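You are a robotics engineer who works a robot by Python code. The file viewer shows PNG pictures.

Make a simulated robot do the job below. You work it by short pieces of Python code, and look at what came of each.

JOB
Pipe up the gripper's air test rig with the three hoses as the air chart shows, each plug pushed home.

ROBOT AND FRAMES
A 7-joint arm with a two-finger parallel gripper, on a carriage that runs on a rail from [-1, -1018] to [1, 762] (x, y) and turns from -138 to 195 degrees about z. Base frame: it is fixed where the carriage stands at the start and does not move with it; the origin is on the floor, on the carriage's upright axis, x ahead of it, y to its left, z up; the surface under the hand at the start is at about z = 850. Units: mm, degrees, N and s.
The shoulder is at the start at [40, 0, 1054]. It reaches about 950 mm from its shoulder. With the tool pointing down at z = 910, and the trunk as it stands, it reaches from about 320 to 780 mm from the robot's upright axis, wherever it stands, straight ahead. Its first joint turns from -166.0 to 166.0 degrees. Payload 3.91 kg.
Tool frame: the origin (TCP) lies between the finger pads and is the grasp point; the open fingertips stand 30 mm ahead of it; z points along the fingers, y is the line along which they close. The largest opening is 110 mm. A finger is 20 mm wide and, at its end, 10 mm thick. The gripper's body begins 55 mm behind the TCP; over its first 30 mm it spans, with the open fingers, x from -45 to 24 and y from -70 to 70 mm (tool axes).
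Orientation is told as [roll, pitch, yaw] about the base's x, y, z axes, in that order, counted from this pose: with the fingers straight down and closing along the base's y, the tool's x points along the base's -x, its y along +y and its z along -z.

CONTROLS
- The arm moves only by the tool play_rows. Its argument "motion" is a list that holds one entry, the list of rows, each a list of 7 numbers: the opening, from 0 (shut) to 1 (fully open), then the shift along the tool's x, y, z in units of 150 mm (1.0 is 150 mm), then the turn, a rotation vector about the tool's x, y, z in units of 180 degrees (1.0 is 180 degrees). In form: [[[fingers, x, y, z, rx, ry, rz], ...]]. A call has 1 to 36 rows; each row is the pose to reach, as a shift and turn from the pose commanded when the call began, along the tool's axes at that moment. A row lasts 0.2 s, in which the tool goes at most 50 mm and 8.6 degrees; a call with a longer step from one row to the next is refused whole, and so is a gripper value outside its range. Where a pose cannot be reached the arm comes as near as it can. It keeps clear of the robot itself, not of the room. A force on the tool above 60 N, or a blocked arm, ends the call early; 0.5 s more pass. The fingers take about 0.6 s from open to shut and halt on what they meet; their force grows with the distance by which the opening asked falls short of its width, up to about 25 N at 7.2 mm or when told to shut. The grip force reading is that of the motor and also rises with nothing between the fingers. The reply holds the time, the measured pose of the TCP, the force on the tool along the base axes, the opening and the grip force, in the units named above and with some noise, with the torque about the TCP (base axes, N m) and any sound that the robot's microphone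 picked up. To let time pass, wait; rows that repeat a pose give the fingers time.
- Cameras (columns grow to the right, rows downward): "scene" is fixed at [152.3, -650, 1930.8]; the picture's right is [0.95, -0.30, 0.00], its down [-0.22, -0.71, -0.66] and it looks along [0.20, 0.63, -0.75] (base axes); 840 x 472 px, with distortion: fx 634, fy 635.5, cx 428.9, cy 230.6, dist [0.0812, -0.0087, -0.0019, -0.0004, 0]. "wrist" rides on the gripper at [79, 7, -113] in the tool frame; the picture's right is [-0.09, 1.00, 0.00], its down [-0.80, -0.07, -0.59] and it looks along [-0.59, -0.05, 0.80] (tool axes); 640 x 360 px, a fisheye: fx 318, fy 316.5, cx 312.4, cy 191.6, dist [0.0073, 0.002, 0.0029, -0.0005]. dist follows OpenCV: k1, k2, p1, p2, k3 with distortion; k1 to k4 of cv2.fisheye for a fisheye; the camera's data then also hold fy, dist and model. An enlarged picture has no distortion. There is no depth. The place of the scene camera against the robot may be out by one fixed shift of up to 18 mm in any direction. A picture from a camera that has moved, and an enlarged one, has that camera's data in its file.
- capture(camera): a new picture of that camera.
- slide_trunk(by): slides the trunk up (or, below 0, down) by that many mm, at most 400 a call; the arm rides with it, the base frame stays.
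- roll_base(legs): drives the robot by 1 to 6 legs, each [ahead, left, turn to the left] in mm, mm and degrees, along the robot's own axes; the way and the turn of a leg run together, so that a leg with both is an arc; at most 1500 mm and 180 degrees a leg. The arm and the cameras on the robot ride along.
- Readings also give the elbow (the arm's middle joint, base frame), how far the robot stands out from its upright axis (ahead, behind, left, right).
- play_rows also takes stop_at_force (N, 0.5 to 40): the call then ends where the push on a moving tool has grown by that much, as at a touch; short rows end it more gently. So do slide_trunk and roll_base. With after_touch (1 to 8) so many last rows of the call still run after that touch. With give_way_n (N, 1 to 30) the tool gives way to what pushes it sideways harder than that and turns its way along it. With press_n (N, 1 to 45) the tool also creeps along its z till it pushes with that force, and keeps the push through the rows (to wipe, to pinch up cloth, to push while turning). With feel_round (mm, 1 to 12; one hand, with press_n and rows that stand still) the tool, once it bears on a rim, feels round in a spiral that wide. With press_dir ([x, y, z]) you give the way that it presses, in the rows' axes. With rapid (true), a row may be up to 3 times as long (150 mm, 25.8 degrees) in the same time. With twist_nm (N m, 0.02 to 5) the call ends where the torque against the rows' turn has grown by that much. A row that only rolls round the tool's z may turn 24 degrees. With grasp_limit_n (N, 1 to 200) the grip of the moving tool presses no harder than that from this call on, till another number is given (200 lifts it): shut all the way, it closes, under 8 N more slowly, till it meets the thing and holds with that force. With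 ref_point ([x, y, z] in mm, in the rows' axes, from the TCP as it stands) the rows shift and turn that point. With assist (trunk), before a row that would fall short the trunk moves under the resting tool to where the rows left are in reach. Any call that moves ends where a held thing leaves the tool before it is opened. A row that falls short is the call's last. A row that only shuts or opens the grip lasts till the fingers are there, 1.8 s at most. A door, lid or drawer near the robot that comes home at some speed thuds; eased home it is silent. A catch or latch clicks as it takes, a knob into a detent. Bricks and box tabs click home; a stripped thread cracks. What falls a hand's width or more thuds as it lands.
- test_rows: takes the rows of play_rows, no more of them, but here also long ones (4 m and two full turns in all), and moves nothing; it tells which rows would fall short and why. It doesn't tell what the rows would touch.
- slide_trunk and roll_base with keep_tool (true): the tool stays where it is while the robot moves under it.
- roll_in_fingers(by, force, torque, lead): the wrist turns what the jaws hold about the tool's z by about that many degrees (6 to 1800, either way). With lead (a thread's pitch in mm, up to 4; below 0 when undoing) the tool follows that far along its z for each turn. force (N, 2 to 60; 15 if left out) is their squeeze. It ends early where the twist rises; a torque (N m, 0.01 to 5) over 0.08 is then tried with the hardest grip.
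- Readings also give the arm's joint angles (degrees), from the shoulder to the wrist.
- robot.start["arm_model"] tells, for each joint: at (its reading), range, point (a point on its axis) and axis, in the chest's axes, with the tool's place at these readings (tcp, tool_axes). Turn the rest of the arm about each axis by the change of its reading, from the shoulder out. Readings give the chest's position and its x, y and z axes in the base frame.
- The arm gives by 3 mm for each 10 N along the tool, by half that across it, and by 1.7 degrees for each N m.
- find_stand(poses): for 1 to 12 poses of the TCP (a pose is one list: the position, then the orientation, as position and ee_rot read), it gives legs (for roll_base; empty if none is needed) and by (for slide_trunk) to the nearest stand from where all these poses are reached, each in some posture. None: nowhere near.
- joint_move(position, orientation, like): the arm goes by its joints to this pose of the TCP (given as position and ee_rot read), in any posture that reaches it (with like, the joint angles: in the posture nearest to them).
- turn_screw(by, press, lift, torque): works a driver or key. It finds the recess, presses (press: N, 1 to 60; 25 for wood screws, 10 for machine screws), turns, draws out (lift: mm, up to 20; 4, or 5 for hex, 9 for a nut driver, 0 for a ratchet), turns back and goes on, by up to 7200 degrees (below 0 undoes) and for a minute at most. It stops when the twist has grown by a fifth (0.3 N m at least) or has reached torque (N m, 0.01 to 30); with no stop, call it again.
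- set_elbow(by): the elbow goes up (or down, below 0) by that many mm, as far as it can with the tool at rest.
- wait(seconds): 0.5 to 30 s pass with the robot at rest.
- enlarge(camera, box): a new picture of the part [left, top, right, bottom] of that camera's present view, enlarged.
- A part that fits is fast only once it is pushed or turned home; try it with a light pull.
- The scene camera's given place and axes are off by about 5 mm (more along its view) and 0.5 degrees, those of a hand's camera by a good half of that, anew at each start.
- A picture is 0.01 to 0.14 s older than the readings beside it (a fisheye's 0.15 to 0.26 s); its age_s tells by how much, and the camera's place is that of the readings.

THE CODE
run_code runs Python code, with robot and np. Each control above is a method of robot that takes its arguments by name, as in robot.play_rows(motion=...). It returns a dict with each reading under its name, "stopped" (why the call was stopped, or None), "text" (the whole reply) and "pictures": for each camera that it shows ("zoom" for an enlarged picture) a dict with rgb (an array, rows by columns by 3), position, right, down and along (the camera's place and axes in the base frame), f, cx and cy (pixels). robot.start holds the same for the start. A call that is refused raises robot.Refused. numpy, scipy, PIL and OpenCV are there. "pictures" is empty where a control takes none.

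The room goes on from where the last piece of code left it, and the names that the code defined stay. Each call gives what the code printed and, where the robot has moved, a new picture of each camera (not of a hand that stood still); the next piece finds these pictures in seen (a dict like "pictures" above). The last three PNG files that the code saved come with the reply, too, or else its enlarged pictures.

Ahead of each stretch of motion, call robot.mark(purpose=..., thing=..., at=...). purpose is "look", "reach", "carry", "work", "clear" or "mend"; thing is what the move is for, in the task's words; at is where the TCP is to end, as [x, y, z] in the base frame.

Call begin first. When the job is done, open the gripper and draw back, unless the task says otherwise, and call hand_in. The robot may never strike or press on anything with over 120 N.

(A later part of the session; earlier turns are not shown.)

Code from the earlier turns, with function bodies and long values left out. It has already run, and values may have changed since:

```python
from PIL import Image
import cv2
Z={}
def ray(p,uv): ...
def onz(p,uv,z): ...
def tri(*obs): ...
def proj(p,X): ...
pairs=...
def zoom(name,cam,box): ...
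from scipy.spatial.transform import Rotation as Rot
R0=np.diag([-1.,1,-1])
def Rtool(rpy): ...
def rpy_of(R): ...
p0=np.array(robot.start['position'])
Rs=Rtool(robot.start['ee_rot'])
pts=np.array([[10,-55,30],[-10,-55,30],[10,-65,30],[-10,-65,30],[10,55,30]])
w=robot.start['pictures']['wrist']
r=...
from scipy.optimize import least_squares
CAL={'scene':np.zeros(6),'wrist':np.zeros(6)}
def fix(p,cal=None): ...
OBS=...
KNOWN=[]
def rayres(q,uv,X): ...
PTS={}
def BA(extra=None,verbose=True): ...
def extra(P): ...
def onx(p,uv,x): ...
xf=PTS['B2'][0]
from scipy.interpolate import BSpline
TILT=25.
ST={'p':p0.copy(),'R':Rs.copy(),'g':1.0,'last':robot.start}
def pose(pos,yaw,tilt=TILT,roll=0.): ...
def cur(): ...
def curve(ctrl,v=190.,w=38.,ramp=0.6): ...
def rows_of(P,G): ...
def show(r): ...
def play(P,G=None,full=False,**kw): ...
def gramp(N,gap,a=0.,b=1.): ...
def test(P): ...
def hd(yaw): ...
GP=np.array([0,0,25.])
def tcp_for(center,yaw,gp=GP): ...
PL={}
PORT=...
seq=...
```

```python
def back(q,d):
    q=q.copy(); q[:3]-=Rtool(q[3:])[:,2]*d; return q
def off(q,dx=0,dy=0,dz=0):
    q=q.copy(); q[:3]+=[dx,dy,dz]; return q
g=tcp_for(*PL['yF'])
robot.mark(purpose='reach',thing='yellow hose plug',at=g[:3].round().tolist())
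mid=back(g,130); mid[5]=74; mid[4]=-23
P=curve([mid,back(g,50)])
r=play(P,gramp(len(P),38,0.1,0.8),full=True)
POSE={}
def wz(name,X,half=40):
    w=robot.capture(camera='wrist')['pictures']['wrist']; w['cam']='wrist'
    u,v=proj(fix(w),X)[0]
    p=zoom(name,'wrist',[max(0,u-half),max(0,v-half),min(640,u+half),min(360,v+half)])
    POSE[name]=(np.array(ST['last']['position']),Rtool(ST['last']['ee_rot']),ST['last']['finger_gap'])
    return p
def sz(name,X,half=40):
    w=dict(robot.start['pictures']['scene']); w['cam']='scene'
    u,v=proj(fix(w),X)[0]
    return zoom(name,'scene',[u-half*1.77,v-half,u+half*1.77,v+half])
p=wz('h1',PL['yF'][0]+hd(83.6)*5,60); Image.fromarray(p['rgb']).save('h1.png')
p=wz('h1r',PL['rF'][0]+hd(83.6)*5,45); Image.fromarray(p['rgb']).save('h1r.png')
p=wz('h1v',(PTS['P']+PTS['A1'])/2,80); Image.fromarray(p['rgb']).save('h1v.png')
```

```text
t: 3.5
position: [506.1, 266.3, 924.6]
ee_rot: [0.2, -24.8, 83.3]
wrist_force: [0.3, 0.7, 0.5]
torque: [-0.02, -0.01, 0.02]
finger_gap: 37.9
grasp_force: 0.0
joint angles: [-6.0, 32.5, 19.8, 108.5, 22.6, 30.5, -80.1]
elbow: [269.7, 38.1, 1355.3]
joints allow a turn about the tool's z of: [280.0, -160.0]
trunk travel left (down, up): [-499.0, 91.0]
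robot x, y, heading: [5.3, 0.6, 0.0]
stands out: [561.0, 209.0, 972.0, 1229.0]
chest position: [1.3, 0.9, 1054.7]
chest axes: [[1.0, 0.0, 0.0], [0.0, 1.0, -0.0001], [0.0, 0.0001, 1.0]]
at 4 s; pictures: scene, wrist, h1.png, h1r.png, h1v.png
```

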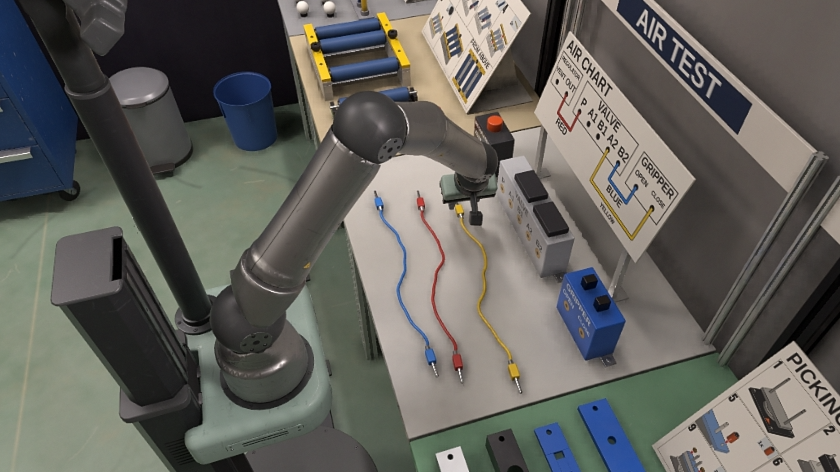

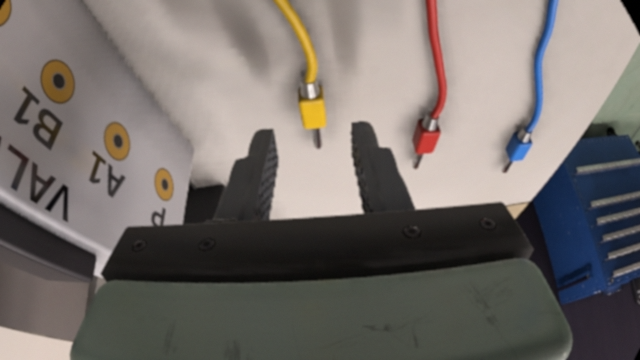

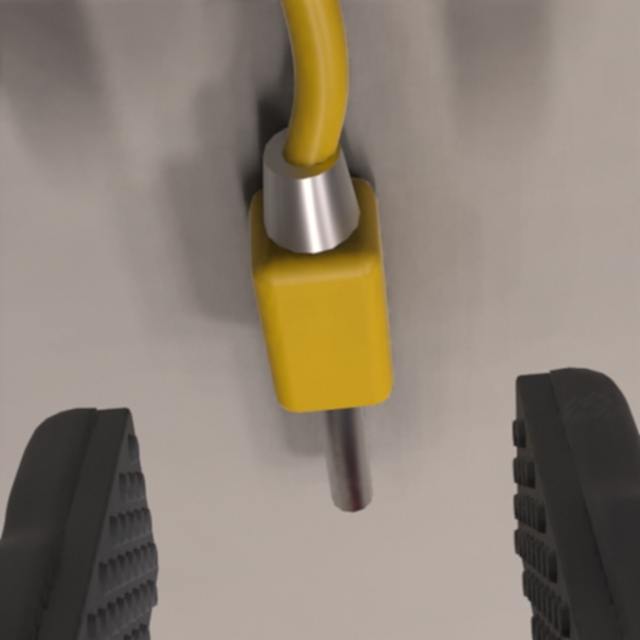

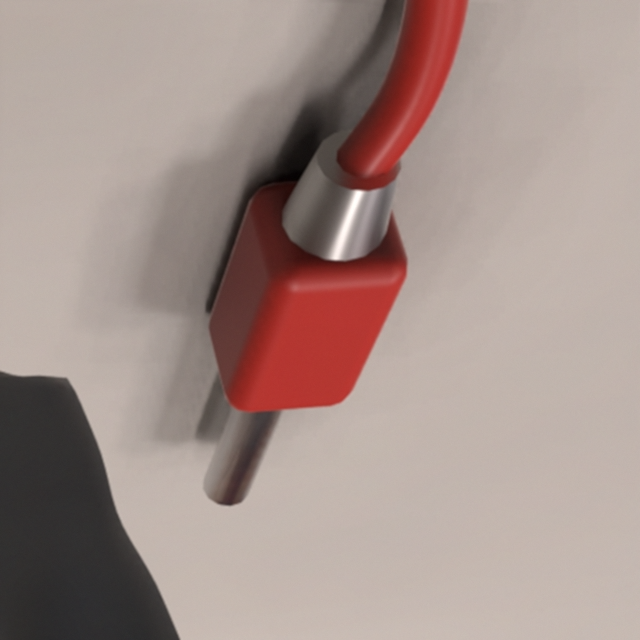

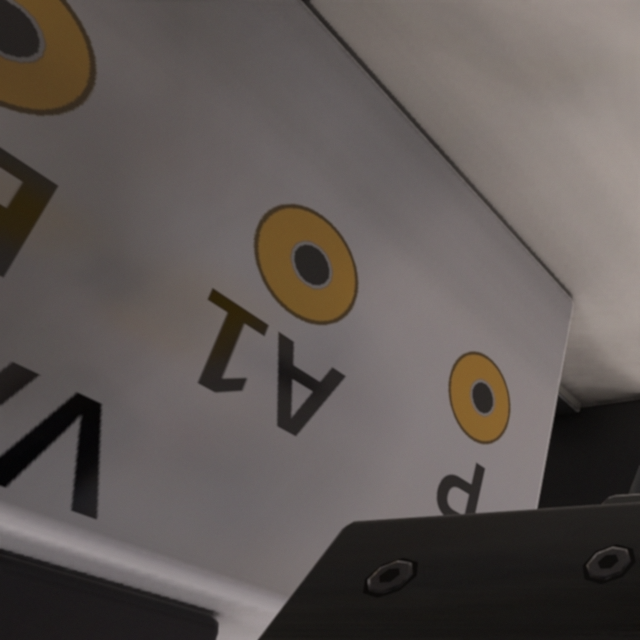

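```python
def circfit(pts):
    A=np.c_[2*pts,np.ones(len(pts))]; s=np.linalg.lstsq(A,(pts**2).sum(1),rcond=None)[0]
    x=least_squares(lambda x:np.linalg.norm(pts-x[:2],axis=1)-x[2],[s[0],s[1],np.sqrt(s[2]+s[0]**2+s[1]**2)],loss='cauchy',f_scale=0.15).x
    return x
def rect(name,X,half=16,res=0.1):
    q=fix(Z[name]); a=np.arange(-half,half+1e-6,res); yy,zz=np.meshgrid(-a,-a)
    W=np.stack([np.full(yy.size,X[0]),X[1]+yy.ravel(),X[2]+zz.ravel()],1)
    uv=proj(q,W).reshape(len(a),len(a),2).astype(np.float32)
    return cv2.remap(q['rgb'],uv[...,0],uv[...,1],cv2.INTER_LINEAR),q
def ring(name,X,half=16,res=0.1):
    im,q=rect(name,X,half,res); f=im.astype(float)
    s=(f[...,0]-f[...,2])/(f[...,0]+f[...,2]+10)
    hi=np.percentile(s,90); lo=np.percentile(s,30)
    m=(s>(hi+max(lo,0))/2).astype(np.uint8)
    c=max(cv2.findContours(m,cv2.RETR_EXTERNAL,cv2.CHAIN_APPROX_NONE)[0],key=cv2.contourArea)[:,0]*res-half
    x=circfit(c); C=np.array([X[0],X[1]-x[0],X[2]-x[1]])
    return tuple(proj(q,C)[0]),C,x[2]
wz('h1b',PTS['B1'],30); wz('h1a',PTS['A1'],30); wz('h1p',PTS['P'],30)
OBS=[o for o in OBS if o[0] not in('P','A1','B1','A2','B2','OPEN')]
for n,pic in [('B1','h1b'),('A1','h1a'),('P','h1p'),('OPEN','s_grip'),('OPEN','w_fl')]+[(n,p) for n in('P','A1','B1','A2','B2') for p in('s_valve','w_valve')]:
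    uv,C,rad=ring(pic,PTS[n]); print(n,pic,np.array(uv),C,round(rad,2)); OBS.append((n,pic,uv,0.4))
OBS+=[('yF tip','h1',(352,499),0.7),('yF hose','h1',(310,155),0.7),('rF tip','h1r',(226,492),0.7),('rF hose','h1r',(365,162),0.7)]
pp,RR,gap=POSE['h1']
for t,uv in(((10,-gap/2,30),(131,407)),((10,gap/2,30),(516,375))):
    KNOWN.append((pp+RR@np.array(t),'h1',uv,0.8))
BA(extra)
for X,pic,uv,s in KNOWN: print(pic,rayres(fix(Z[pic]),uv,X))
print(RR.T@(Z['h1']['position']-pp), (RR.T@np.stack([Z['h1'][k] for k in('right','down','along')],1)).round(4).tolist())
print('table',onx(fix(Z['h1v']),(571,295),PTS['P'][0]),onx(fix(Z['h1v']),(304,0),PTS['P'][0]))
```

```text
B1 h1b [431.  366.1] [610.8 198.4 894.7] 10.62
A1 h1a [413.6 343.9] [611.  248.9 894.8] 10.85
P h1p [378.9 319.9] [611.  299.4 894.9] 10.82
OPEN s_grip [309.8 193. ] [610.5 -43.6 898.1] 10.1
OPEN w_fl [419.5 503.2] [610.5 -43.1 898.3] 10.17
P s_valve [321.5 100.5] [611.  294.3 898.2] 10.66
P w_valve [544.  318.2] [611.  294.2 898.1] 10.45
A1 s_valve [357.1 165.5] [611.  244.6 898. ] 10.67
A1 w_valve [426.5 326.2] [611.  244.3 898. ] 10.45
B1 s_valve [394.2 233.4] [610.8 194.4 898.3] 10.63
B1 w_valve [310.3 334.2] [610.8 194.5 898.2] 10.41
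A2 s_valve [433.3 304.9] [610.7 144.3 898.3] 10.67
A2 w_valve [194.8 342.1] [610.7 144.5 898.2] 10.45
B2 s_valve [474.2 379.6] [610.7  94.4 898.1] 10.68
B2 w_valve [ 80.6 349.9] [610.7  94.5 898.1] 10.46
cost 12.544768688852802 scene [-0.83, 6.76, 5.7, 0.09, -0.48, -0.17] wrist [-2.39, 5.92, -1.98, 0.05, 0.27, -0.18] [2.76, 2.31, 4.2, 0.1, 0.12, 0.21, 0.67, 0.5, 1.3, 0.1, 0.16, 0.18]
A1 [610.7 246.8 896.7] [0.8 1.2 0.9] [0.2, 0.1, 0.2]
A2 [610.9 146.2 896.7] [1.  1.3 0.9] [0.1, 0.1]
B1 [610.8 196.7 896.7] [0.9 1.3 0.9] [0.2, 0.1, 0.2]
B2 [611.   95.9 896.7] [1.1 1.4 0.9] [0.1, 0.2]
OPEN [612.  -42.5 895.7] [1.5 1.7 1.3] [0.1, 0.1]
P [610.5 297.  896.7] [0.8 1.2 0.9] [0.2, 0.1, 0.3]
bF hose [335.3 351.  854.5] [0.9 1.4 1.3] [0.2, 0.2]
bF tip [336.8 418.2 854.5] [0.9 1.5 1.3] [0.1, 0.1]
bN hose [333.7 -26.1 854.8] [1.5 1.7 1.3] [0.8, 0.8]
bN tip [331.8 -93.7 854.5] [1.6 1.7 1.2] [0.1, 0.1]
rF hose [425.8 321.6 854.3] [0.6 1.2 1.1] [0.3, 0.4, 0.4]
rF tip [434.5 388.  854.5] [0.7 1.3 1.1] [0.2, 0.6, 0.4]
rN hose [381.6 -52.2 854.8] [1.5 1.7 1.3] [0.7, 0.6]
rN tip [ 372.6 -119.3  854.5] [1.7 1.8 1.2] [0.3, 0.3]
yF hose [505.6 273.5 854.4] [0.8 1.3 1.2] [0.1, 0.5, 0.3]
yF tip [512.5 340.2 854.4] [0.7 1.4 1.2] [0.2, 0.3, 0.3]
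yN hose [ 474.5 -101.7  854.6] [1.8 1.9 1.3] [0.8, 0.7]
yN tip [ 467.5 -168.9  854.4] [1.9 2.  1.3] [0.3, 0.4]
w_fl [-1.3  0.4]
w_fl [-1.5 -0.2]
w_fr [0.1 0. ]
w_fr [ 0.3 -0.6]
s_hand0 [-0.3  0. ]
s_hand0 [-0.1  0. ]
h1 [ 0.3 -0.1]
h1 [ 1.8 -0.4]
[  80.3    8.7 -112. ] [[-0.0874, -0.8003, -0.5932], [0.9961, -0.0713, -0.0506], [-0.0018, -0.5955, 0.8034]]
table [610.5 323.6 847.1] [610.5 227.3 848.3]
at 4 s; pictures: 033_zoom.png, 035_zoom.png, 037_zoom.png
```

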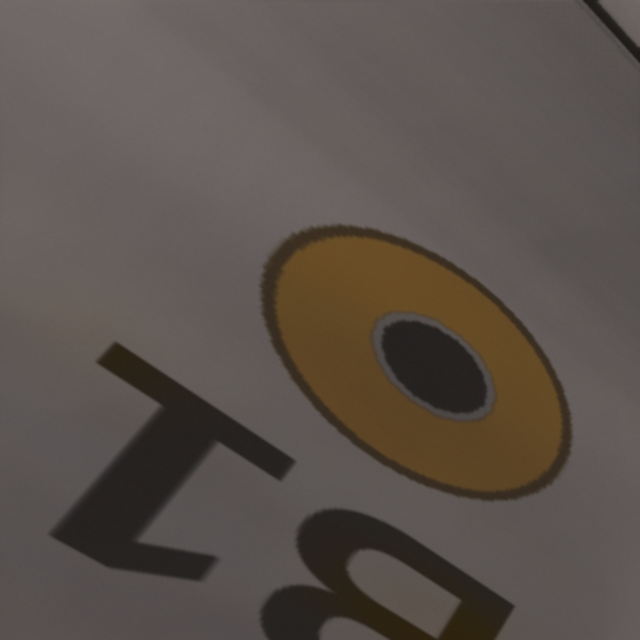

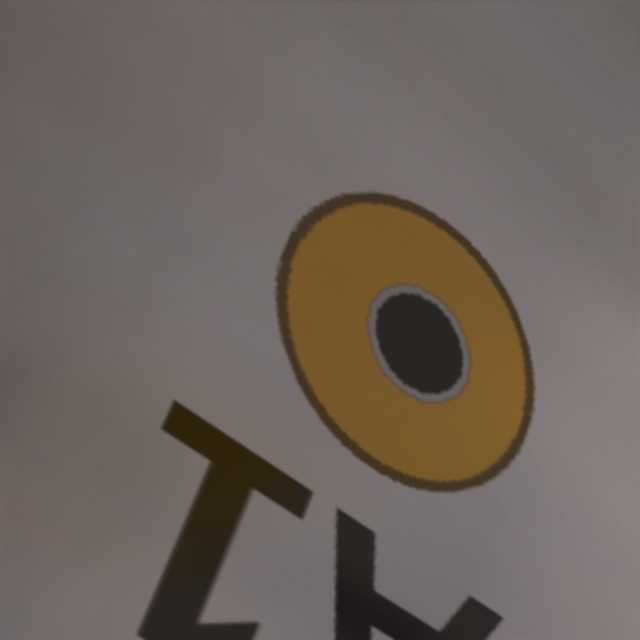

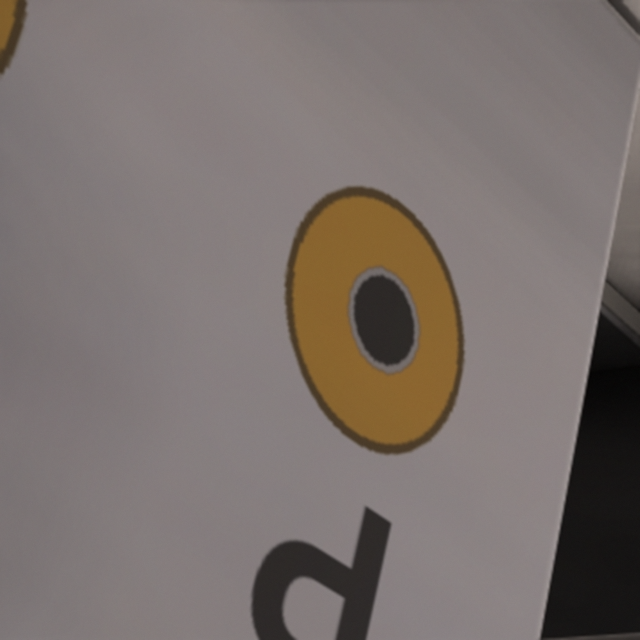

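```python
def camM(p):
    return Rot.from_matrix(np.stack([p['right'],p['down'],p['along']],1)).as_matrix()
MC=Rs.T@camM(robot.start['pictures']['wrist']); TC=np.array([79,7,-113.])
def toolof(p):
    R=camM(p)@MC.T; return p['position']-R@TC,R
d0=toolof(robot.start['pictures']['wrist'])[0]-p0; print(d0)
ST['p']=ST['p']+d0
print('cmd',cur(),'cam',toolof(Z['h1'])[0],rpy_of(toolof(Z['h1'])[1]).round(2).tolist())
KNOWN=[]
pp,RR=toolof(Z['w_fl'])
for n,t,uv in (('w_fl',(10,-55.7,30),(445,116)),('w_fl',(-10,-55.7,30),(499,284)),('w_fr',(10,55.7,30),(80,150)),('w_fr',(-10,55.7,30),(61,302)),('s_hand0',(10,-65,30),(407,444)),('s_hand0',(-10,-65,30),(465,432))):
    KNOWN.append((pp+RR@np.array(t),n,uv,0.6 if n[0]=='w' else 1.5))
pp,RR=toolof(Z['h1'])
for t,uv in(((10,-19.7,30),(131,407)),((10,19.7,30),(516,375))):
    KNOWN.append((pp+RR@np.array(t),'h1',uv,0.6))
BA(extra)
for X,pic,uv,s in KNOWN: print(pic,rayres(fix(Z[pic]),uv,X))
print('table',onx(fix(Z['h1v']),(571,295),PTS['P'][0]),onx(fix(Z['h1v']),(304,0),PTS['P'][0]))
# plug body silhouettes
def cmask(im,col):
    h=cv2.cvtColor(cv2.GaussianBlur(im,(0,0),1.0),cv2.COLOR_RGB2HSV); H,S,V=[h[...,i].astype(int) for i in range(3)]
    if col=='y': return (H>15)&(H<35)&(S>125)&(V>45)
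    if col=='r': return ((H<8)|(H>170))&(S>110)&(V>40)
    return (H>98)&(H<120)&(S>100)&(V>40)
from scipy.spatial import ConvexHull
_s=np.random.RandomState(0).randn(150,3); _s/=np.linalg.norm(_s,axis=1)[:,None]
def boxpts(L,W,H,r):
    return np.sign(_s)*(np.array([L,W,H])/2-r)+r*_s
def cyl(x0,x1,r0,r1):
    a=np.linspace(0,2*np.pi,48,endpoint=False)
    return np.concatenate([np.stack([np.full(48,x),r*np.cos(a),r*np.sin(a)],1) for x,r in((x0,r0),(x1,r1))])
def hull(q,c,Rp,pts):
    uv=proj(q,c+pts@Rp.T); return uv[ConvexHull(uv).vertices]
DIM=dict(L=28,W=16,H=16,r=2.5,pin=27,pr=3.0,cone=12)
def draw(pic,c,Rp,fn,more=()):
    q=fix(Z[pic]); im=q['rgb'].copy(); D=DIM
    for pts in(boxpts(D['L'],D['W'],D['H'],D['r']),cyl(D['L']/2,D['L']/2+D['pin'],D['pr'],D['pr']),cyl(-D['L']/2,-D['L']/2-D['cone'],6,4.3)):
        cv2.polylines(im,[(hull(q,c,Rp,pts)*16).astype(np.int32)],True,(0,255,0),1,cv2.LINE_AA,4)
    for X in more: cv2.drawMarker(im,tuple(int(round(a)) for a in proj(q,X)[0]),(255,0,255),cv2.MARKER_CROSS,14,1)
    Image.fromarray(im).save(fn)
for n in('yF','yN','rF','rN','bF','bN'):
    d=PTS[n+' tip']-PTS[n+' hose']; yaw=np.degrees(np.arctan2(d[1],d[0])); c=PTS[n+' hose']+hd(yaw)*26; PL[n]=(c,yaw); print(n,c,round(yaw,1),round(np.linalg.norm(d),1))
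Rz=lambda a:Rot.from_euler('z',a,degrees=True).as_matrix()
draw('h1',PL['yF'][0],Rz(PL['yF'][1]),'a.png');draw('h1r',PL['rF'][0],Rz(PL['rF'][1]),'b.png');draw('w_valve',PL['yF'][0],Rz(PL['yF'][1]),'c.png')
```

```text
[-1.   0.3 -1. ]
cmd [504.3 265.8 923.9   0.  -25.   83.6] cam [504.  265.8 923.1] [0.2, -24.8, 83.47]
cost 7.401720441480125 scene [-3.57, 7.15, 3.8, 0.06, -0.4, -0.11] wrist [-0.97, 4.49, -1.98, 0.05, 0.07, -0.15] [3.49, 3.09, 3.51, 0.13, 0.14, 0.19, 0.47, 0.4, 0.81, 0.08, 0.12, 0.16]
A1 [610.1 246.4 895.2] [0.7 0.9 0.8] [0.2, 0.1, 0.1]
A2 [610.2 145.7 895.2] [0.9 0.9 0.8] [0.1, 0.1]
B1 [610.2 196.2 895.2] [0.8 0.9 0.8] [0.1, 0.1, 0.1]
B2 [610.3  95.3 895.2] [1.  0.9 0.8] [0.1, 0.1]
OPEN [611.  -43.4 894.4] [1.4 1.1 1.1] [0.1, 0.1]
P [610.  296.7 895.2] [0.7 1.  0.8] [0.1, 0.0, 0.2]
bF hose [334.5 351.1 853.1] [0.9 1.3 1.1] [0.3, 0.3]
bF tip [336.  418.3 853.1] [0.9 1.4 1.1] [0.2, 0.2]
bN hose [332.1 -26.5 853.4] [1.3 1.4 1.2] [0.8, 0.8]
bN tip [330.1 -94.3 853.1] [1.4 1.4 1.1] [0.1, 0.1]
rF hose [424.9 321.5 852.9] [0.6 1.1 1. ] [0.2, 0.5, 0.4]
rF tip [433.8 387.9 853. ] [0.6 1.2 1. ] [0.2, 0.6, 0.4]
rN hose [380.1 -52.8 853.4] [1.4 1.4 1.2] [0.7, 0.6]
rN tip [ 370.9 -120.1  853. ] [1.5 1.4 1.1] [0.3, 0.2]
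yF hose [504.8 273.2 853. ] [0.7 1.  1.1] [0.1, 0.4, 0.2]
yF tip [511.8 339.9 852.9] [0.6 1.2 1.1] [0.2, 0.4, 0.3]
yN hose [ 473.1 -102.7  853.2] [1.6 1.5 1.1] [0.8, 0.7]
yN tip [ 466. -170.  853.] [1.7 1.5 1.1] [0.2, 0.3]
w_fl [-0.2  0.1]
w_fl [-0.3 -0.3]
w_fr [0.  0.1]
w_fr [ 0.2 -0.5]
s_hand0 [-0.6  0.2]
s_hand0 [-0.3  0.2]
h1 [-0.   0.1]
h1 [0.  0.1]
table [610.  323.1 845.6] [610.  226.9 846.4]
yF [507.5 299.1 853. ] 84.0 67.0
yN [ 470.4 -128.5  853.2] -96.0 67.7
rF [428.4 347.3 852.9] 82.4 67.0
rN [376.6 -78.6 853.4] -97.8 67.9
bF [335.1 377.1 853.1] 88.6 67.2
bN [331.3 -52.5 853.4] -91.7 67.8
at 4 s; pictures: a.png, b.png, c.png
```

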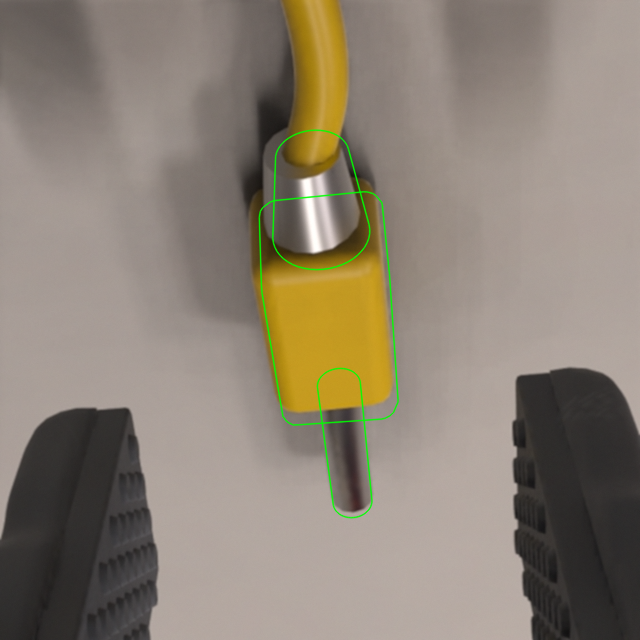

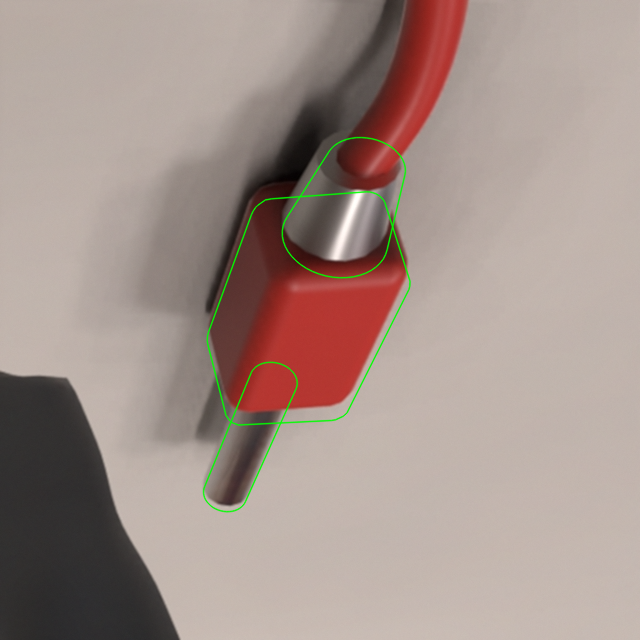

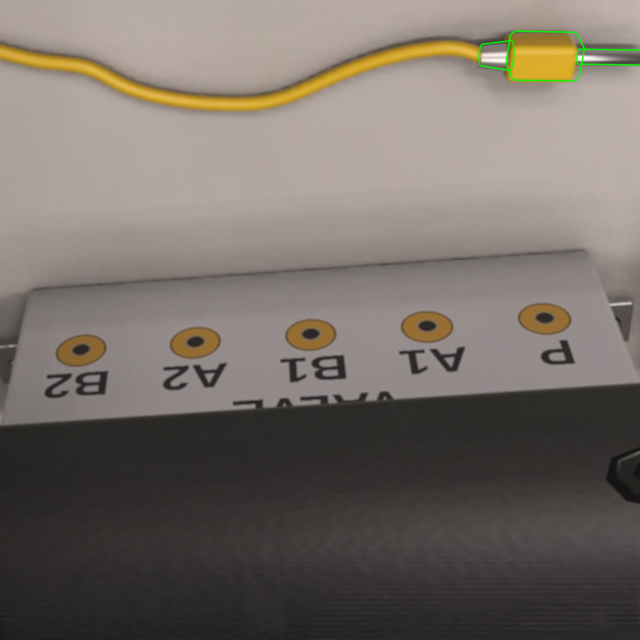

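```python
_a=np.radians(np.linspace(0,90,7)); _o=np.array([[np.cos(e)*np.cos(a),np.cos(e)*np.sin(a),np.sin(e)] for e in _a for a in _a])+1e-6
_s=np.concatenate([_o*[i,j,k] for i in(1,-1) for j in(1,-1) for k in(1,-1)])
def sdist(q,c,Rp,pts,E):
    eq=ConvexHull(proj(q,c+pts@Rp.T)).equations
    return (E@eq[:,:2].T+eq[:,2]).max(1)*((c-q['position'])@q['along'])/q['f']
def edges(pic,col):
    m=cmask(Z[pic]['rgb'],col).astype(np.int8)
    a=np.argwhere(np.diff(m,axis=0)!=0)[:,::-1]+[0,.5]; b=np.argwhere(np.diff(m,axis=1)!=0)[:,::-1]+[.5,0]
    return np.concatenate([a,b])
def fitbody(pics,col,c,yaw,free_dim=False,zs=1e3,yaws=1e3):
    x=np.array([*c,yaw,DIM['L'],DIM['W'],DIM['H'],DIM['r']],float); x00=x.copy()
    Q=[fix(Z[p]) for p in pics]; E0=[edges(p,col) for p in pics]
    for th in(4,2,1):
        E=[e[np.abs(sdist(q,x[:3],Rz(x[3]),boxpts(*x[4:]),e))<th] for q,e in zip(Q,E0)]
        E=[e[::max(1,len(e)//200)] for e in E]
        def f(x):
            return np.concatenate([sdist(q,x[:3],Rz(x[3]),boxpts(*x[4:]),e) for q,e in zip(Q,E)]+[np.repeat([(x[2]-x00[2])/zs*.03,(x[3]-x00[3])/yaws*.03],300)])
        if free_dim: s=least_squares(f,x,loss='cauchy',f_scale=th/4); x=s.x
        else: s=least_squares(lambda y:f(np.r_[y,x[4:]]),x[:4],loss='cauchy',f_scale=th/4); x[:4]=s.x
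    return x,np.median(np.abs(s.fun[:-600]))
np.set_printoptions(precision=2)
print(fitbody(['h1','w_valve','w_far','s_far'],'y',*PL['yF'],True))
print(fitbody(['h1r','w_far','s_far'],'r',*PL['rF'],True))
print(fitbody(['w_near','s_near'],'y',*PL['yN'],True))
print(fitbody(['w_near','s_near'],'r',*PL['rN'],True))
x,e=fitbody(['h1'],'y',*PL['yF']);print(x,e)
print(fitbody(['h1r'],'r',*PL['rF']))
draw('h1',x[:3],Rz(x[3]),'a.png')
```

```text
(array([507.92, 296.71, 853.23,  84.91,  27.27,  15.61,  15.79,   2.68]), np.float64(0.1423017584582292))
(array([428.85, 344.82, 853.34,  83.46,  25.57,  14.41,  14.33,   0.61]), np.float64(0.2584650024916848))
(array([ 470.7 , -126.78,  852.44,  -95.2 ,   27.9 ,   15.58,   16.12,    2.82]), np.float64(0.11519048222938938))
(array([376.68, -76.97, 852.87, -97.04,  26.99,  14.72,  15.45,   1.78]), np.float64(0.12675897631900498))
[508.39 300.08 849.6   85.15  28.    16.    16.     2.5 ] 0.05767967414795743
(array([426.68, 351.42, 847.95,  83.13,  28.  ,  16.  ,  16.  ,   2.5 ]), np.float64(0.1008636877734569))
at 4 s; pictures: a.png
```

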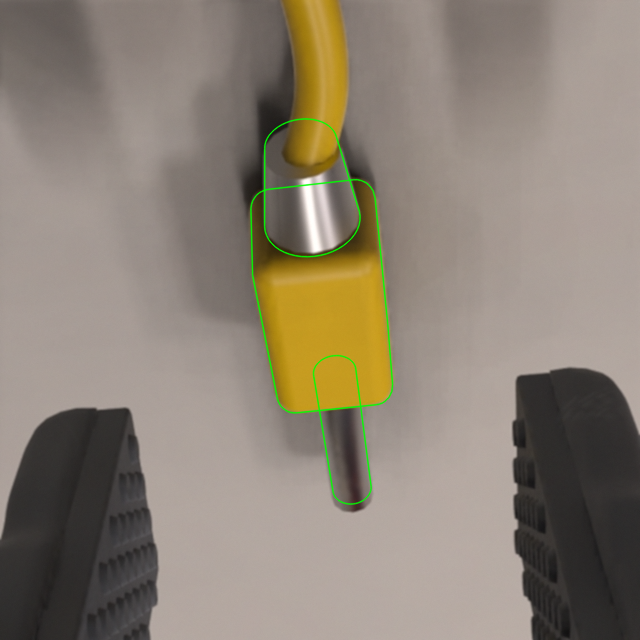

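```python
DIM.update(L=27.4,W=15.6,H=15.7,r=2.6,pin=29.5,pr=2.9,cone=10)
GP=np.array([-0.7,0,27.9])
x,e=fitbody(['h1'],'y',np.array([507.9,296.7,853.2]),85,zs=0.01);print(x,e)
PL['yF']=(x[:3],x[3])
g=off(tcp_for(*PL['yF'],GP),dz=0.7)
robot.mark(purpose='reach',thing='yellow hose plug',at=g[:3].round().tolist())
r=play(curve([g],v=90))
if np.linalg.norm(r['wrist_force'])<4:
    r=play([g],[0.])
p=wz('g1',PL['yF'][0]+hd(85)*8,45)
print('cmd',cur(),'cam',toolof(p)[0],rpy_of(toolof(p)[1]))
draw('g1',PL['yF'][0],Rz(PL['yF'][1]),'a.png')
```

```text
[507.83 296.39 853.2   85.16  27.4   15.6   15.7    2.6 ] 0.05110782085189865
{'t': 5.0, 'stopped': None, 'position': [508.2, 284.7, 881.3], 'ee_rot': [0.0, -25.1, 85.2], 'wrist_force': [-0.4, -1.0, 2.2], 'torque': [-0.06, -0.05, -0.02], 'finger_gap': 37.9, 'grasp_force': 0.0, 'joint angles': [-7.1, 38.7, 20.7, 106.9, 21.8, 26.2, -81.8]}
{'t': 5.6, 'stopped': None, 'position': [507.9, 284.6, 881.3], 'ee_rot': [0.0, -25.1, 85.2], 'wrist_force': [-1.0, -1.0, 2.7], 'torque': [0.01, -0.01, 0.0], 'finger_gap': 14.6, 'grasp_force': 24.8, 'joint angles': [-7.1, 38.7, 20.7, 106.9, 21.9, 26.1, -81.8]}
cmd [506.78 284.01 878.89   0.   -25.    85.16] cam [505.69 283.5  878.92] [ -0.03 -25.02  85.31]
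at 6 s; pictures: scene, wrist, a.png
```

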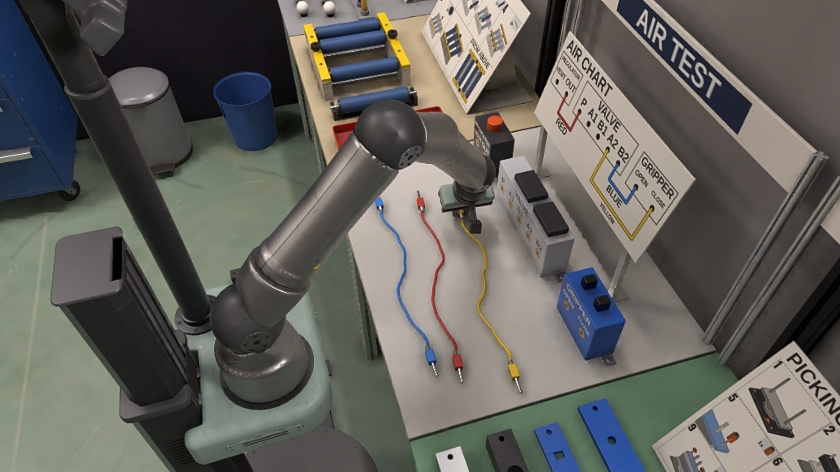

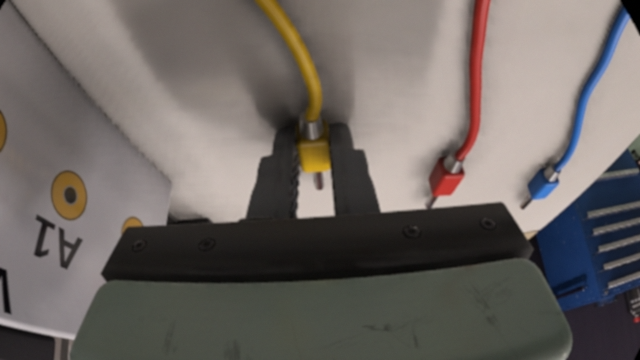

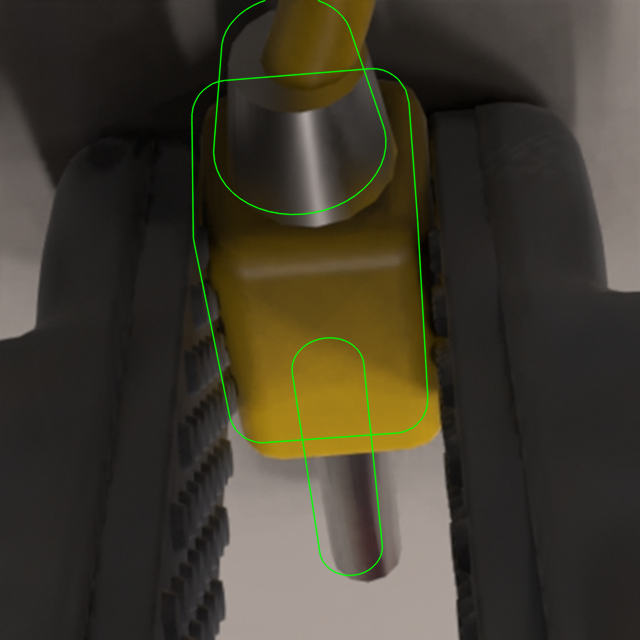

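```python
wz('g1a',PTS['A1'],35)
uv,C,rad=ring('g1a',PTS['A1']);print(C,rad);OBS.append(('A1','g1a',uv,0.4))
OBS=[o for o in OBS if not(o[1] in('h1','h1r') and o[0].endswith('hose'))]
def extra(P):
    h=np.array([P[n][2] for n in P if n.endswith('tip') or n.endswith('hose')])
    g=np.array([P[n] for n in('P','A1','B1','A2','B2')])
    return np.concatenate([(h-h.mean())/0.7,[(h.mean()-855.3)/0.4],(g[:,2]-g[:,2].mean())/0.1,(g[:,0]-g[:,0].mean())/0.3,(np.diff(g[:,1])+50)/0.2])
BA(extra)
TIP=DIM['L']/2+DIM['pin']
pre=tcp_for(PTS['A2']-[TIP+12,0,0],0,np.array([-1.5,0,26.5]))
robot.mark(purpose='carry',thing='yellow hose plug to valve port A2',at=pre[:3].round().tolist())
c0=cur(); m1=off(c0,dx=5,dy=-8,dz=50); m1[5]-=8; m2=off(pre,dx=-12,dy=25,dz=8); m2[5]=12
r=play(curve([m1,m2,pre],v=120))
p=wz('i1',PTS['A2']-[22,0,0],50)
print('cmd',cur(),'cam',toolof(p)[0],rpy_of(toolof(p)[1]))
draw('i1',PTS['A2']-[TIP+12,0,0],np.eye(3),'a.png',[PTS['A2']])
p=sz('i1s',PTS['A2']-[30,0,0],35);draw('i1s',PTS['A2']-[TIP+12,0,0],np.eye(3),'b.png',[PTS['A2']])
```

```text
[610.12 247.24 896.33] 10.869740532414077
cost 11.254763008412949 scene [-4.15, 6.37, 8.51, 0.05, -0.39, -0.02] wrist [-0.8, 4.7, -1.88, 0.09, 0.01, -0.12] [3.21, 3.05, 3.09, 0.13, 0.13, 0.14, 0.44, 0.37, 0.71, 0.07, 0.1, 0.11]
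A1 [608.91 245.72 896.41] [0.63 0.73 0.61] [0.2, 0.0, 0.2, 0.9]
A2 [608.96 145.52 896.39] [0.66 0.75 0.62] [0.1, 0.1]
B1 [608.92 195.65 896.4 ] [0.64 0.72 0.61] [0.2, 0.0, 0.1]
B2 [608.95  95.45 896.39] [0.68 0.77 0.62] [0.2, 0.1]
OPEN [609.33 -42.96 895.92] [0.96 1.01 0.9 ] [0.0, 0.0]
P [608.94 295.72 896.39] [0.6  0.74 0.61] [0.4, 0.1, 0.2]
bF hose [334.39 350.24 855.12] [0.83 1.13 0.8 ] [0.2, 0.1]
bF tip [336.06 417.06 855.09] [0.86 1.24 0.81] [0.2, 0.2]
bN hose [331.59 -25.76 855.44] [1.08 1.32 0.86] [0.7, 0.7]
bN tip [329.51 -93.29 855.12] [1.1  1.29 0.76] [0.0, 0.0]
rF hose [424.44 320.89 855.05] [0.89 1.09 0.79] [0.4, 0.3]
rF tip [433.91 386.88 854.64] [0.62 1.15 0.84] [0.4, 0.5, 1.1]
rN hose [379.37 -52.05 855.4 ] [1.07 1.34 0.84] [0.6, 0.6]
rN tip [ 370.12 -118.99  855.08] [1.14 1.33 0.76] [0.2, 0.2]
yF hose [503.58 272.5  855.05] [0.97 1.05 0.79] [0.4, 0.4]
yF tip [511.28 338.6  854.68] [0.71 1.24 0.86] [0.2, 0.9, 0.9]
yN hose [ 471.86 -101.78  855.26] [1.24 1.4  0.79] [0.8, 0.7]
yN tip [ 464.69 -168.82  855.  ] [1.25 1.42 0.77] [0.2, 0.3]
{'t': 9.1, 'stopped': None, 'position': [542.2, 144.5, 920.8], 'ee_rot': [-0.1, -25.0, -0.1], 'wrist_force': [0.1, 1.0, -0.9], 'torque': [0.05, 0.0, -0.01], 'finger_gap': 14.6, 'grasp_force': 25.1, 'joint angles': [-45.7, 29.7, -31.7, 118.4, 29.0, 13.4, -6.3]}
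cmd [541.2  145.52 919.78   0.   -25.     0.  ] cam [541.78 144.64 920.15] [ -0.12 -24.84   0.27]
at 9 s; pictures: scene, wrist, a.png, b.png
```

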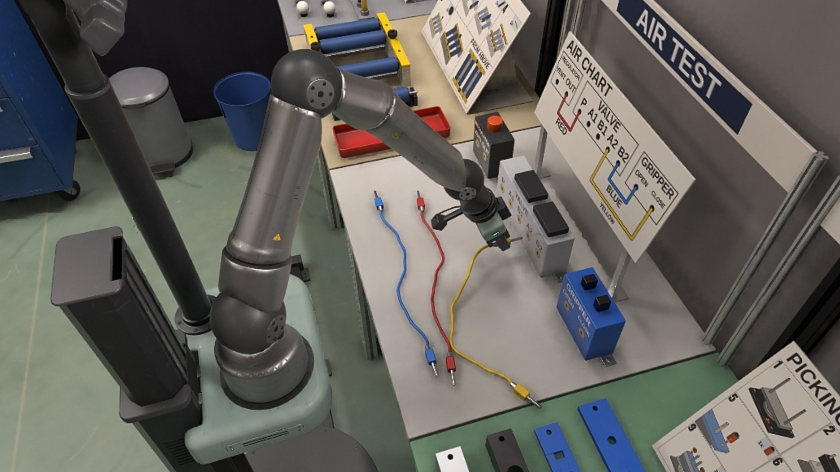

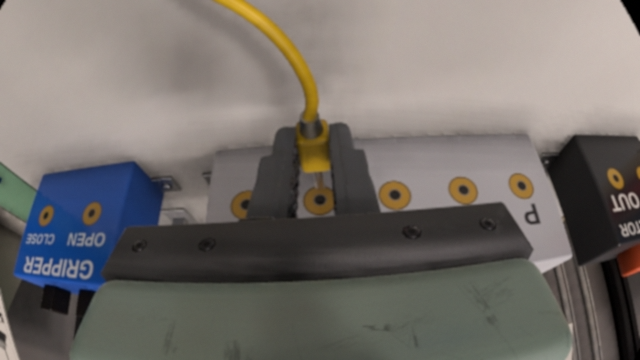

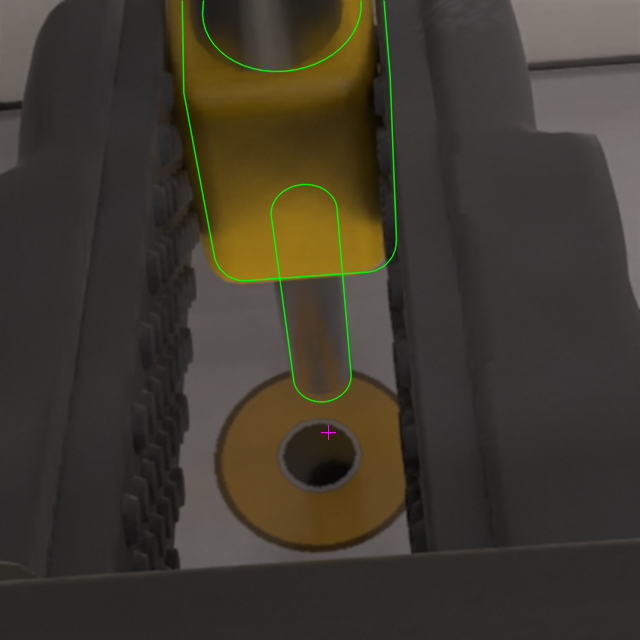

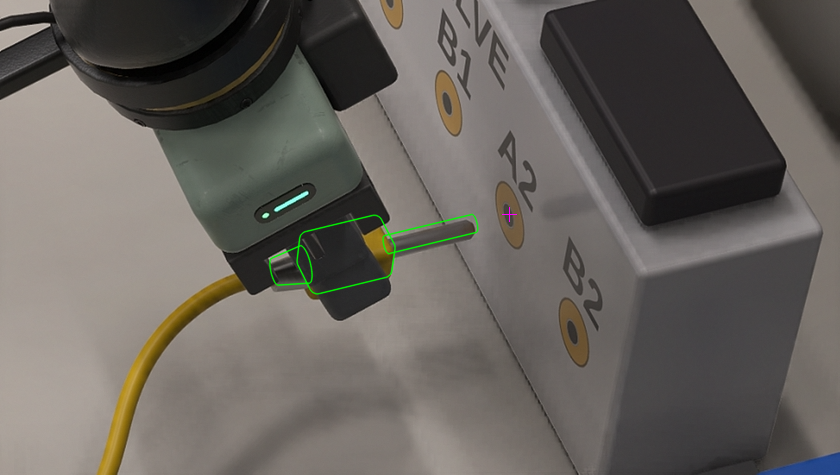

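```python
PORT={n:PTS[n].copy() for n in('P','A1','B1','A2','B2','OPEN')}; PORT['CLOSE']=np.array([609,-107.,896.4]); PORT['OUT']=np.array([609,410.,896.4])
LOC={}
for n in PORT:
    wz('i1'+n,PORT[n]+[0,0,2],26); uv,C,rad=ring('i1'+n,PORT[n]+[0,0,2],half=18); print(n,np.array(uv),C,round(rad,2)); LOC[n]=uv
wz('i1z',PTS['A2']-[14,0,0],27)
sz('i1sz',PTS['A2']-[25,0,0],20)
draw('i1z',PTS['A2']-[TIP+12,0,0],np.eye(3),'a.png',[PTS['A2']])
Image.fromarray(Z['i1z']['rgb']).save('a.png');Image.fromarray(Z['i1sz']['rgb']).save('b.png')
Image.fromarray(zoom('tmp','scene',[415,325,575,425])['rgb']).save('c.png')
```

```text
P [289.18 332.77] [608.94 294.23 899.47] 10.79
A1 [292.87 332.72] [608.91 244.18 899.43] 10.77
B1 [298.13 329.31] [608.92 194.3  899.35] 10.73
A2 [303.67 330.99] [608.96 144.27 899.41] 10.61
B2 [310.88 325.38] [608.95  94.54 899.16] 10.62
OPEN [343.58 313.99] [609.33 -42.52 898.84] 10.6
CLOSE [366.67 309.94] [ 609.   -105.36  898.69] 10.42
OUT [292.57 339.63] [609.   409.92 899.87] 10.88
at 9 s; pictures: a.png, b.png, c.png
```

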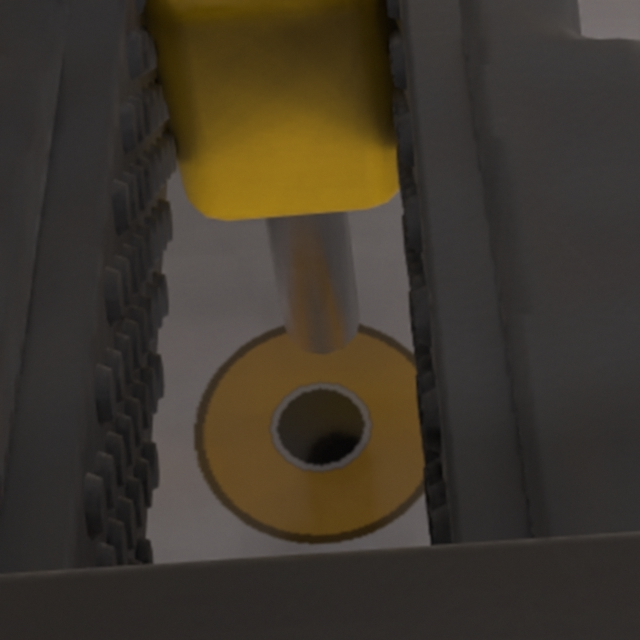

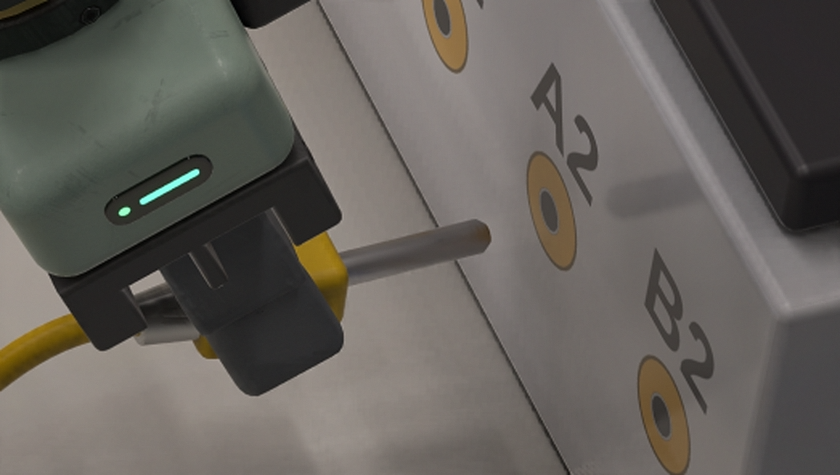

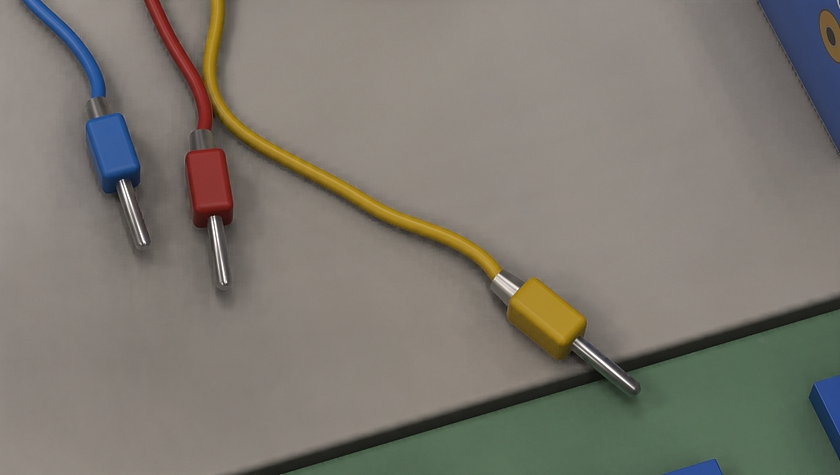

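```python
A=np.array([609.2,144.28,899.25])
uv,C,rad=ring('i1sz',PTS['A2']);print(uv,C)
qs=fix(Z['i1sz']); qs['position']=qs['position']+A-C
qw=fix(Z['i1z'])
T,e=tri((qw,(322,321)),(qs,(480,236.5)));print('tip',T,e,T-A)
pp,RR=toolof(Z['i1z']);print('tip in tool',RR.T@(T-pp))
def onplane(q,uv,X,n):
    o,d=ray(q,uv); return o+d*((X-o)@n)/(d@n)
B=onplane(qs,(350,269),T,RR[:,1]);print('base',B,np.degrees(np.arctan2(T[2]-B[2],T[0]-B[0])))
# plug as it lay when gripped
pg,Rg=toolof(Z['g1']); Tg=onz(fix(Z['g1']),(365,550),855.3); print('tip in tool at grasp',Rg.T@(Tg-pg), pp+RR@(Rg.T@(Tg-pg))-A)
print(Rg.T@ray(fix(Z['g1']),(365,581))[1]*200,RR.T@ray(qw,(324,353))[1]*200)
print(Rg.T@ray(fix(Z['g1']),(345,454))[1]*200,RR.T@ray(qw,(295,214))[1]*200)
```

```text
(np.float64(551.05583024353), np.float64(210.59073473943397)) [608.96 145.11 896.53]
tip [596.23 145.37 895.66] [0.1, 0.1] [-12.97   1.09  -3.59]
tip in tool [-39.13   0.57  45.09]
base [571.04 145.27 895.37] 0.6542818382183403
tip in tool at grasp [-38.4    0.19  43.99] [-14.09   0.71  -2.9 ]
[-118.23   -6.03  161.2 ] [-118.14   -5.37  161.29]
[-108.58   -7.02  167.81] [-108.42   -6.96  167.92]
at 9 s; pictures: none, as the robot has not moved
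```

```python
robot.mark(purpose='work',thing='push yellow hose plug home in valve port A2',at=(cur()[:3]+[41,-1,3.4]).round().tolist())
c0=cur()
r=play(curve([off(c0,4,-1,3.4),off(c0,10.5,-1,3.4)],v=25,ramp=0.3),stop_at_force=4)
p=wz('i2z',A-[8,0,0],27); sz('i2sz',PTS['A2']-[15,0,0],20)
print('cmd',cur(),'cam',toolof(p)[0],rpy_of(toolof(p)[1]))
```

```text
{'t': 10.2, 'stopped': None, 'position': [552.6, 144.5, 923.2], 'ee_rot': [-0.1, -25.0, 0.0], 'wrist_force': [-0.1, -1.1, 0.2], 'torque': [0.0, 0.01, 0.04], 'finger_gap': 14.6, 'grasp_force': 24.9, 'joint angles': [-45.7, 30.7, -32.8, 116.6, 31.4, 14.9, -8.9]}
cmd [551.7  144.52 923.18   0.   -25.     0.  ] cam [551.01 144.36 921.61] [ -0.22 -24.86   0.24]
at 10 s; pictures: scene, wrist, 072_zoom.png, 073_zoom.png
```

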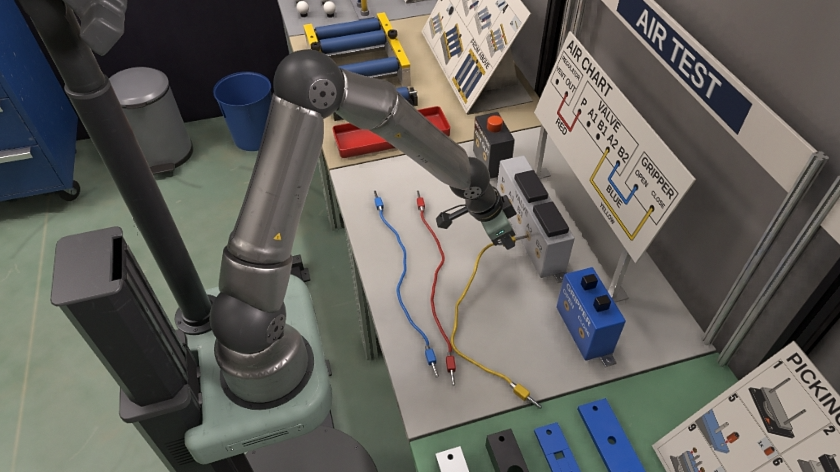

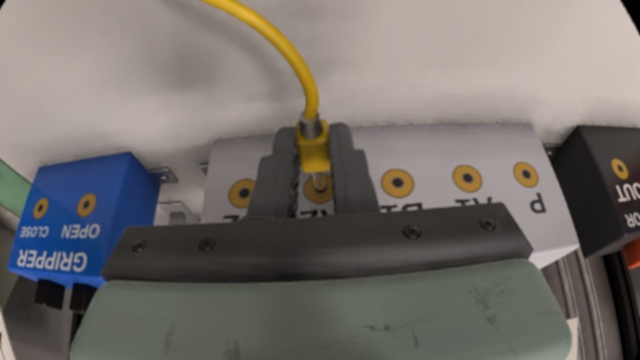

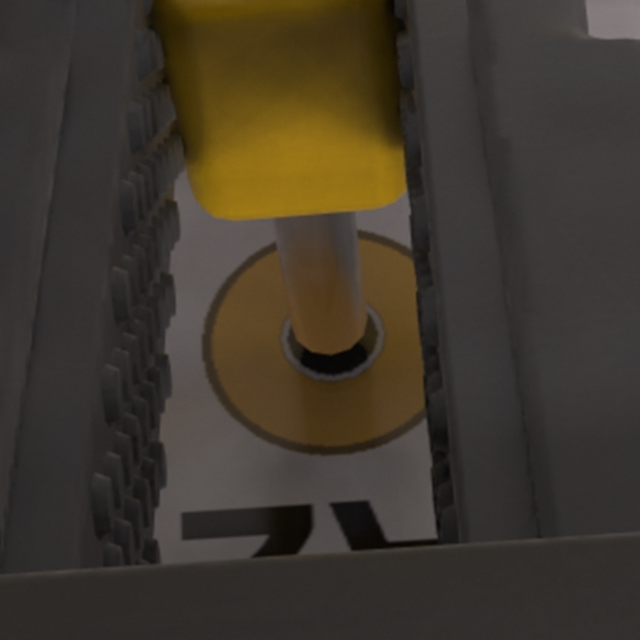

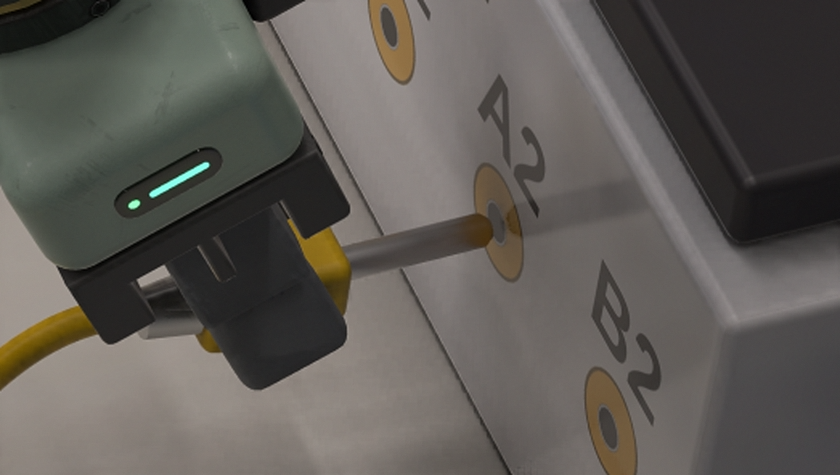

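```python
c0=cur(); cA=off(c0,0,0.2,0.2)
r=play(curve([off(cA,2),off(cA,20)],v=16,ramp=0.3),stop_at_force=8,full=True)
p=wz('i3z',A-[8,0,0],27); sz('i3sz',PTS['A2']-[15,0,0],20)
```

```text
t: 12.1
position: [571.3, 146.5, 924.4]
ee_rot: [-0.2, -24.6, 0.2]
wrist_force: [-3.8, 0.1, -2.2]
torque: [0.01, 0.14, 0.0]
finger_gap: 14.6
grasp_force: 24.7
joint angles: [-44.1, 32.8, -32.5, 112.8, 31.2, 17.4, -8.8]
elbow: [220.5, 146.2, 1355.7]
joints allow a turn about the tool's z of: [210.0, -250.0]
trunk travel left (down, up): [-499.0, 91.0]
robot x, y, heading: [5.3, 0.6, 0.0]
stands out: [593.0, 209.0, 972.0, 1229.0]
chest position: [1.1, 0.8, 1055.1]
chest axes: [[1.0, 0.0, 0.0002], [0.0, 1.0, 0.0], [-0.0002, 0.0, 1.0]]
at 12 s; pictures: scene, wrist, 077_zoom.png, 078_zoom.png
```

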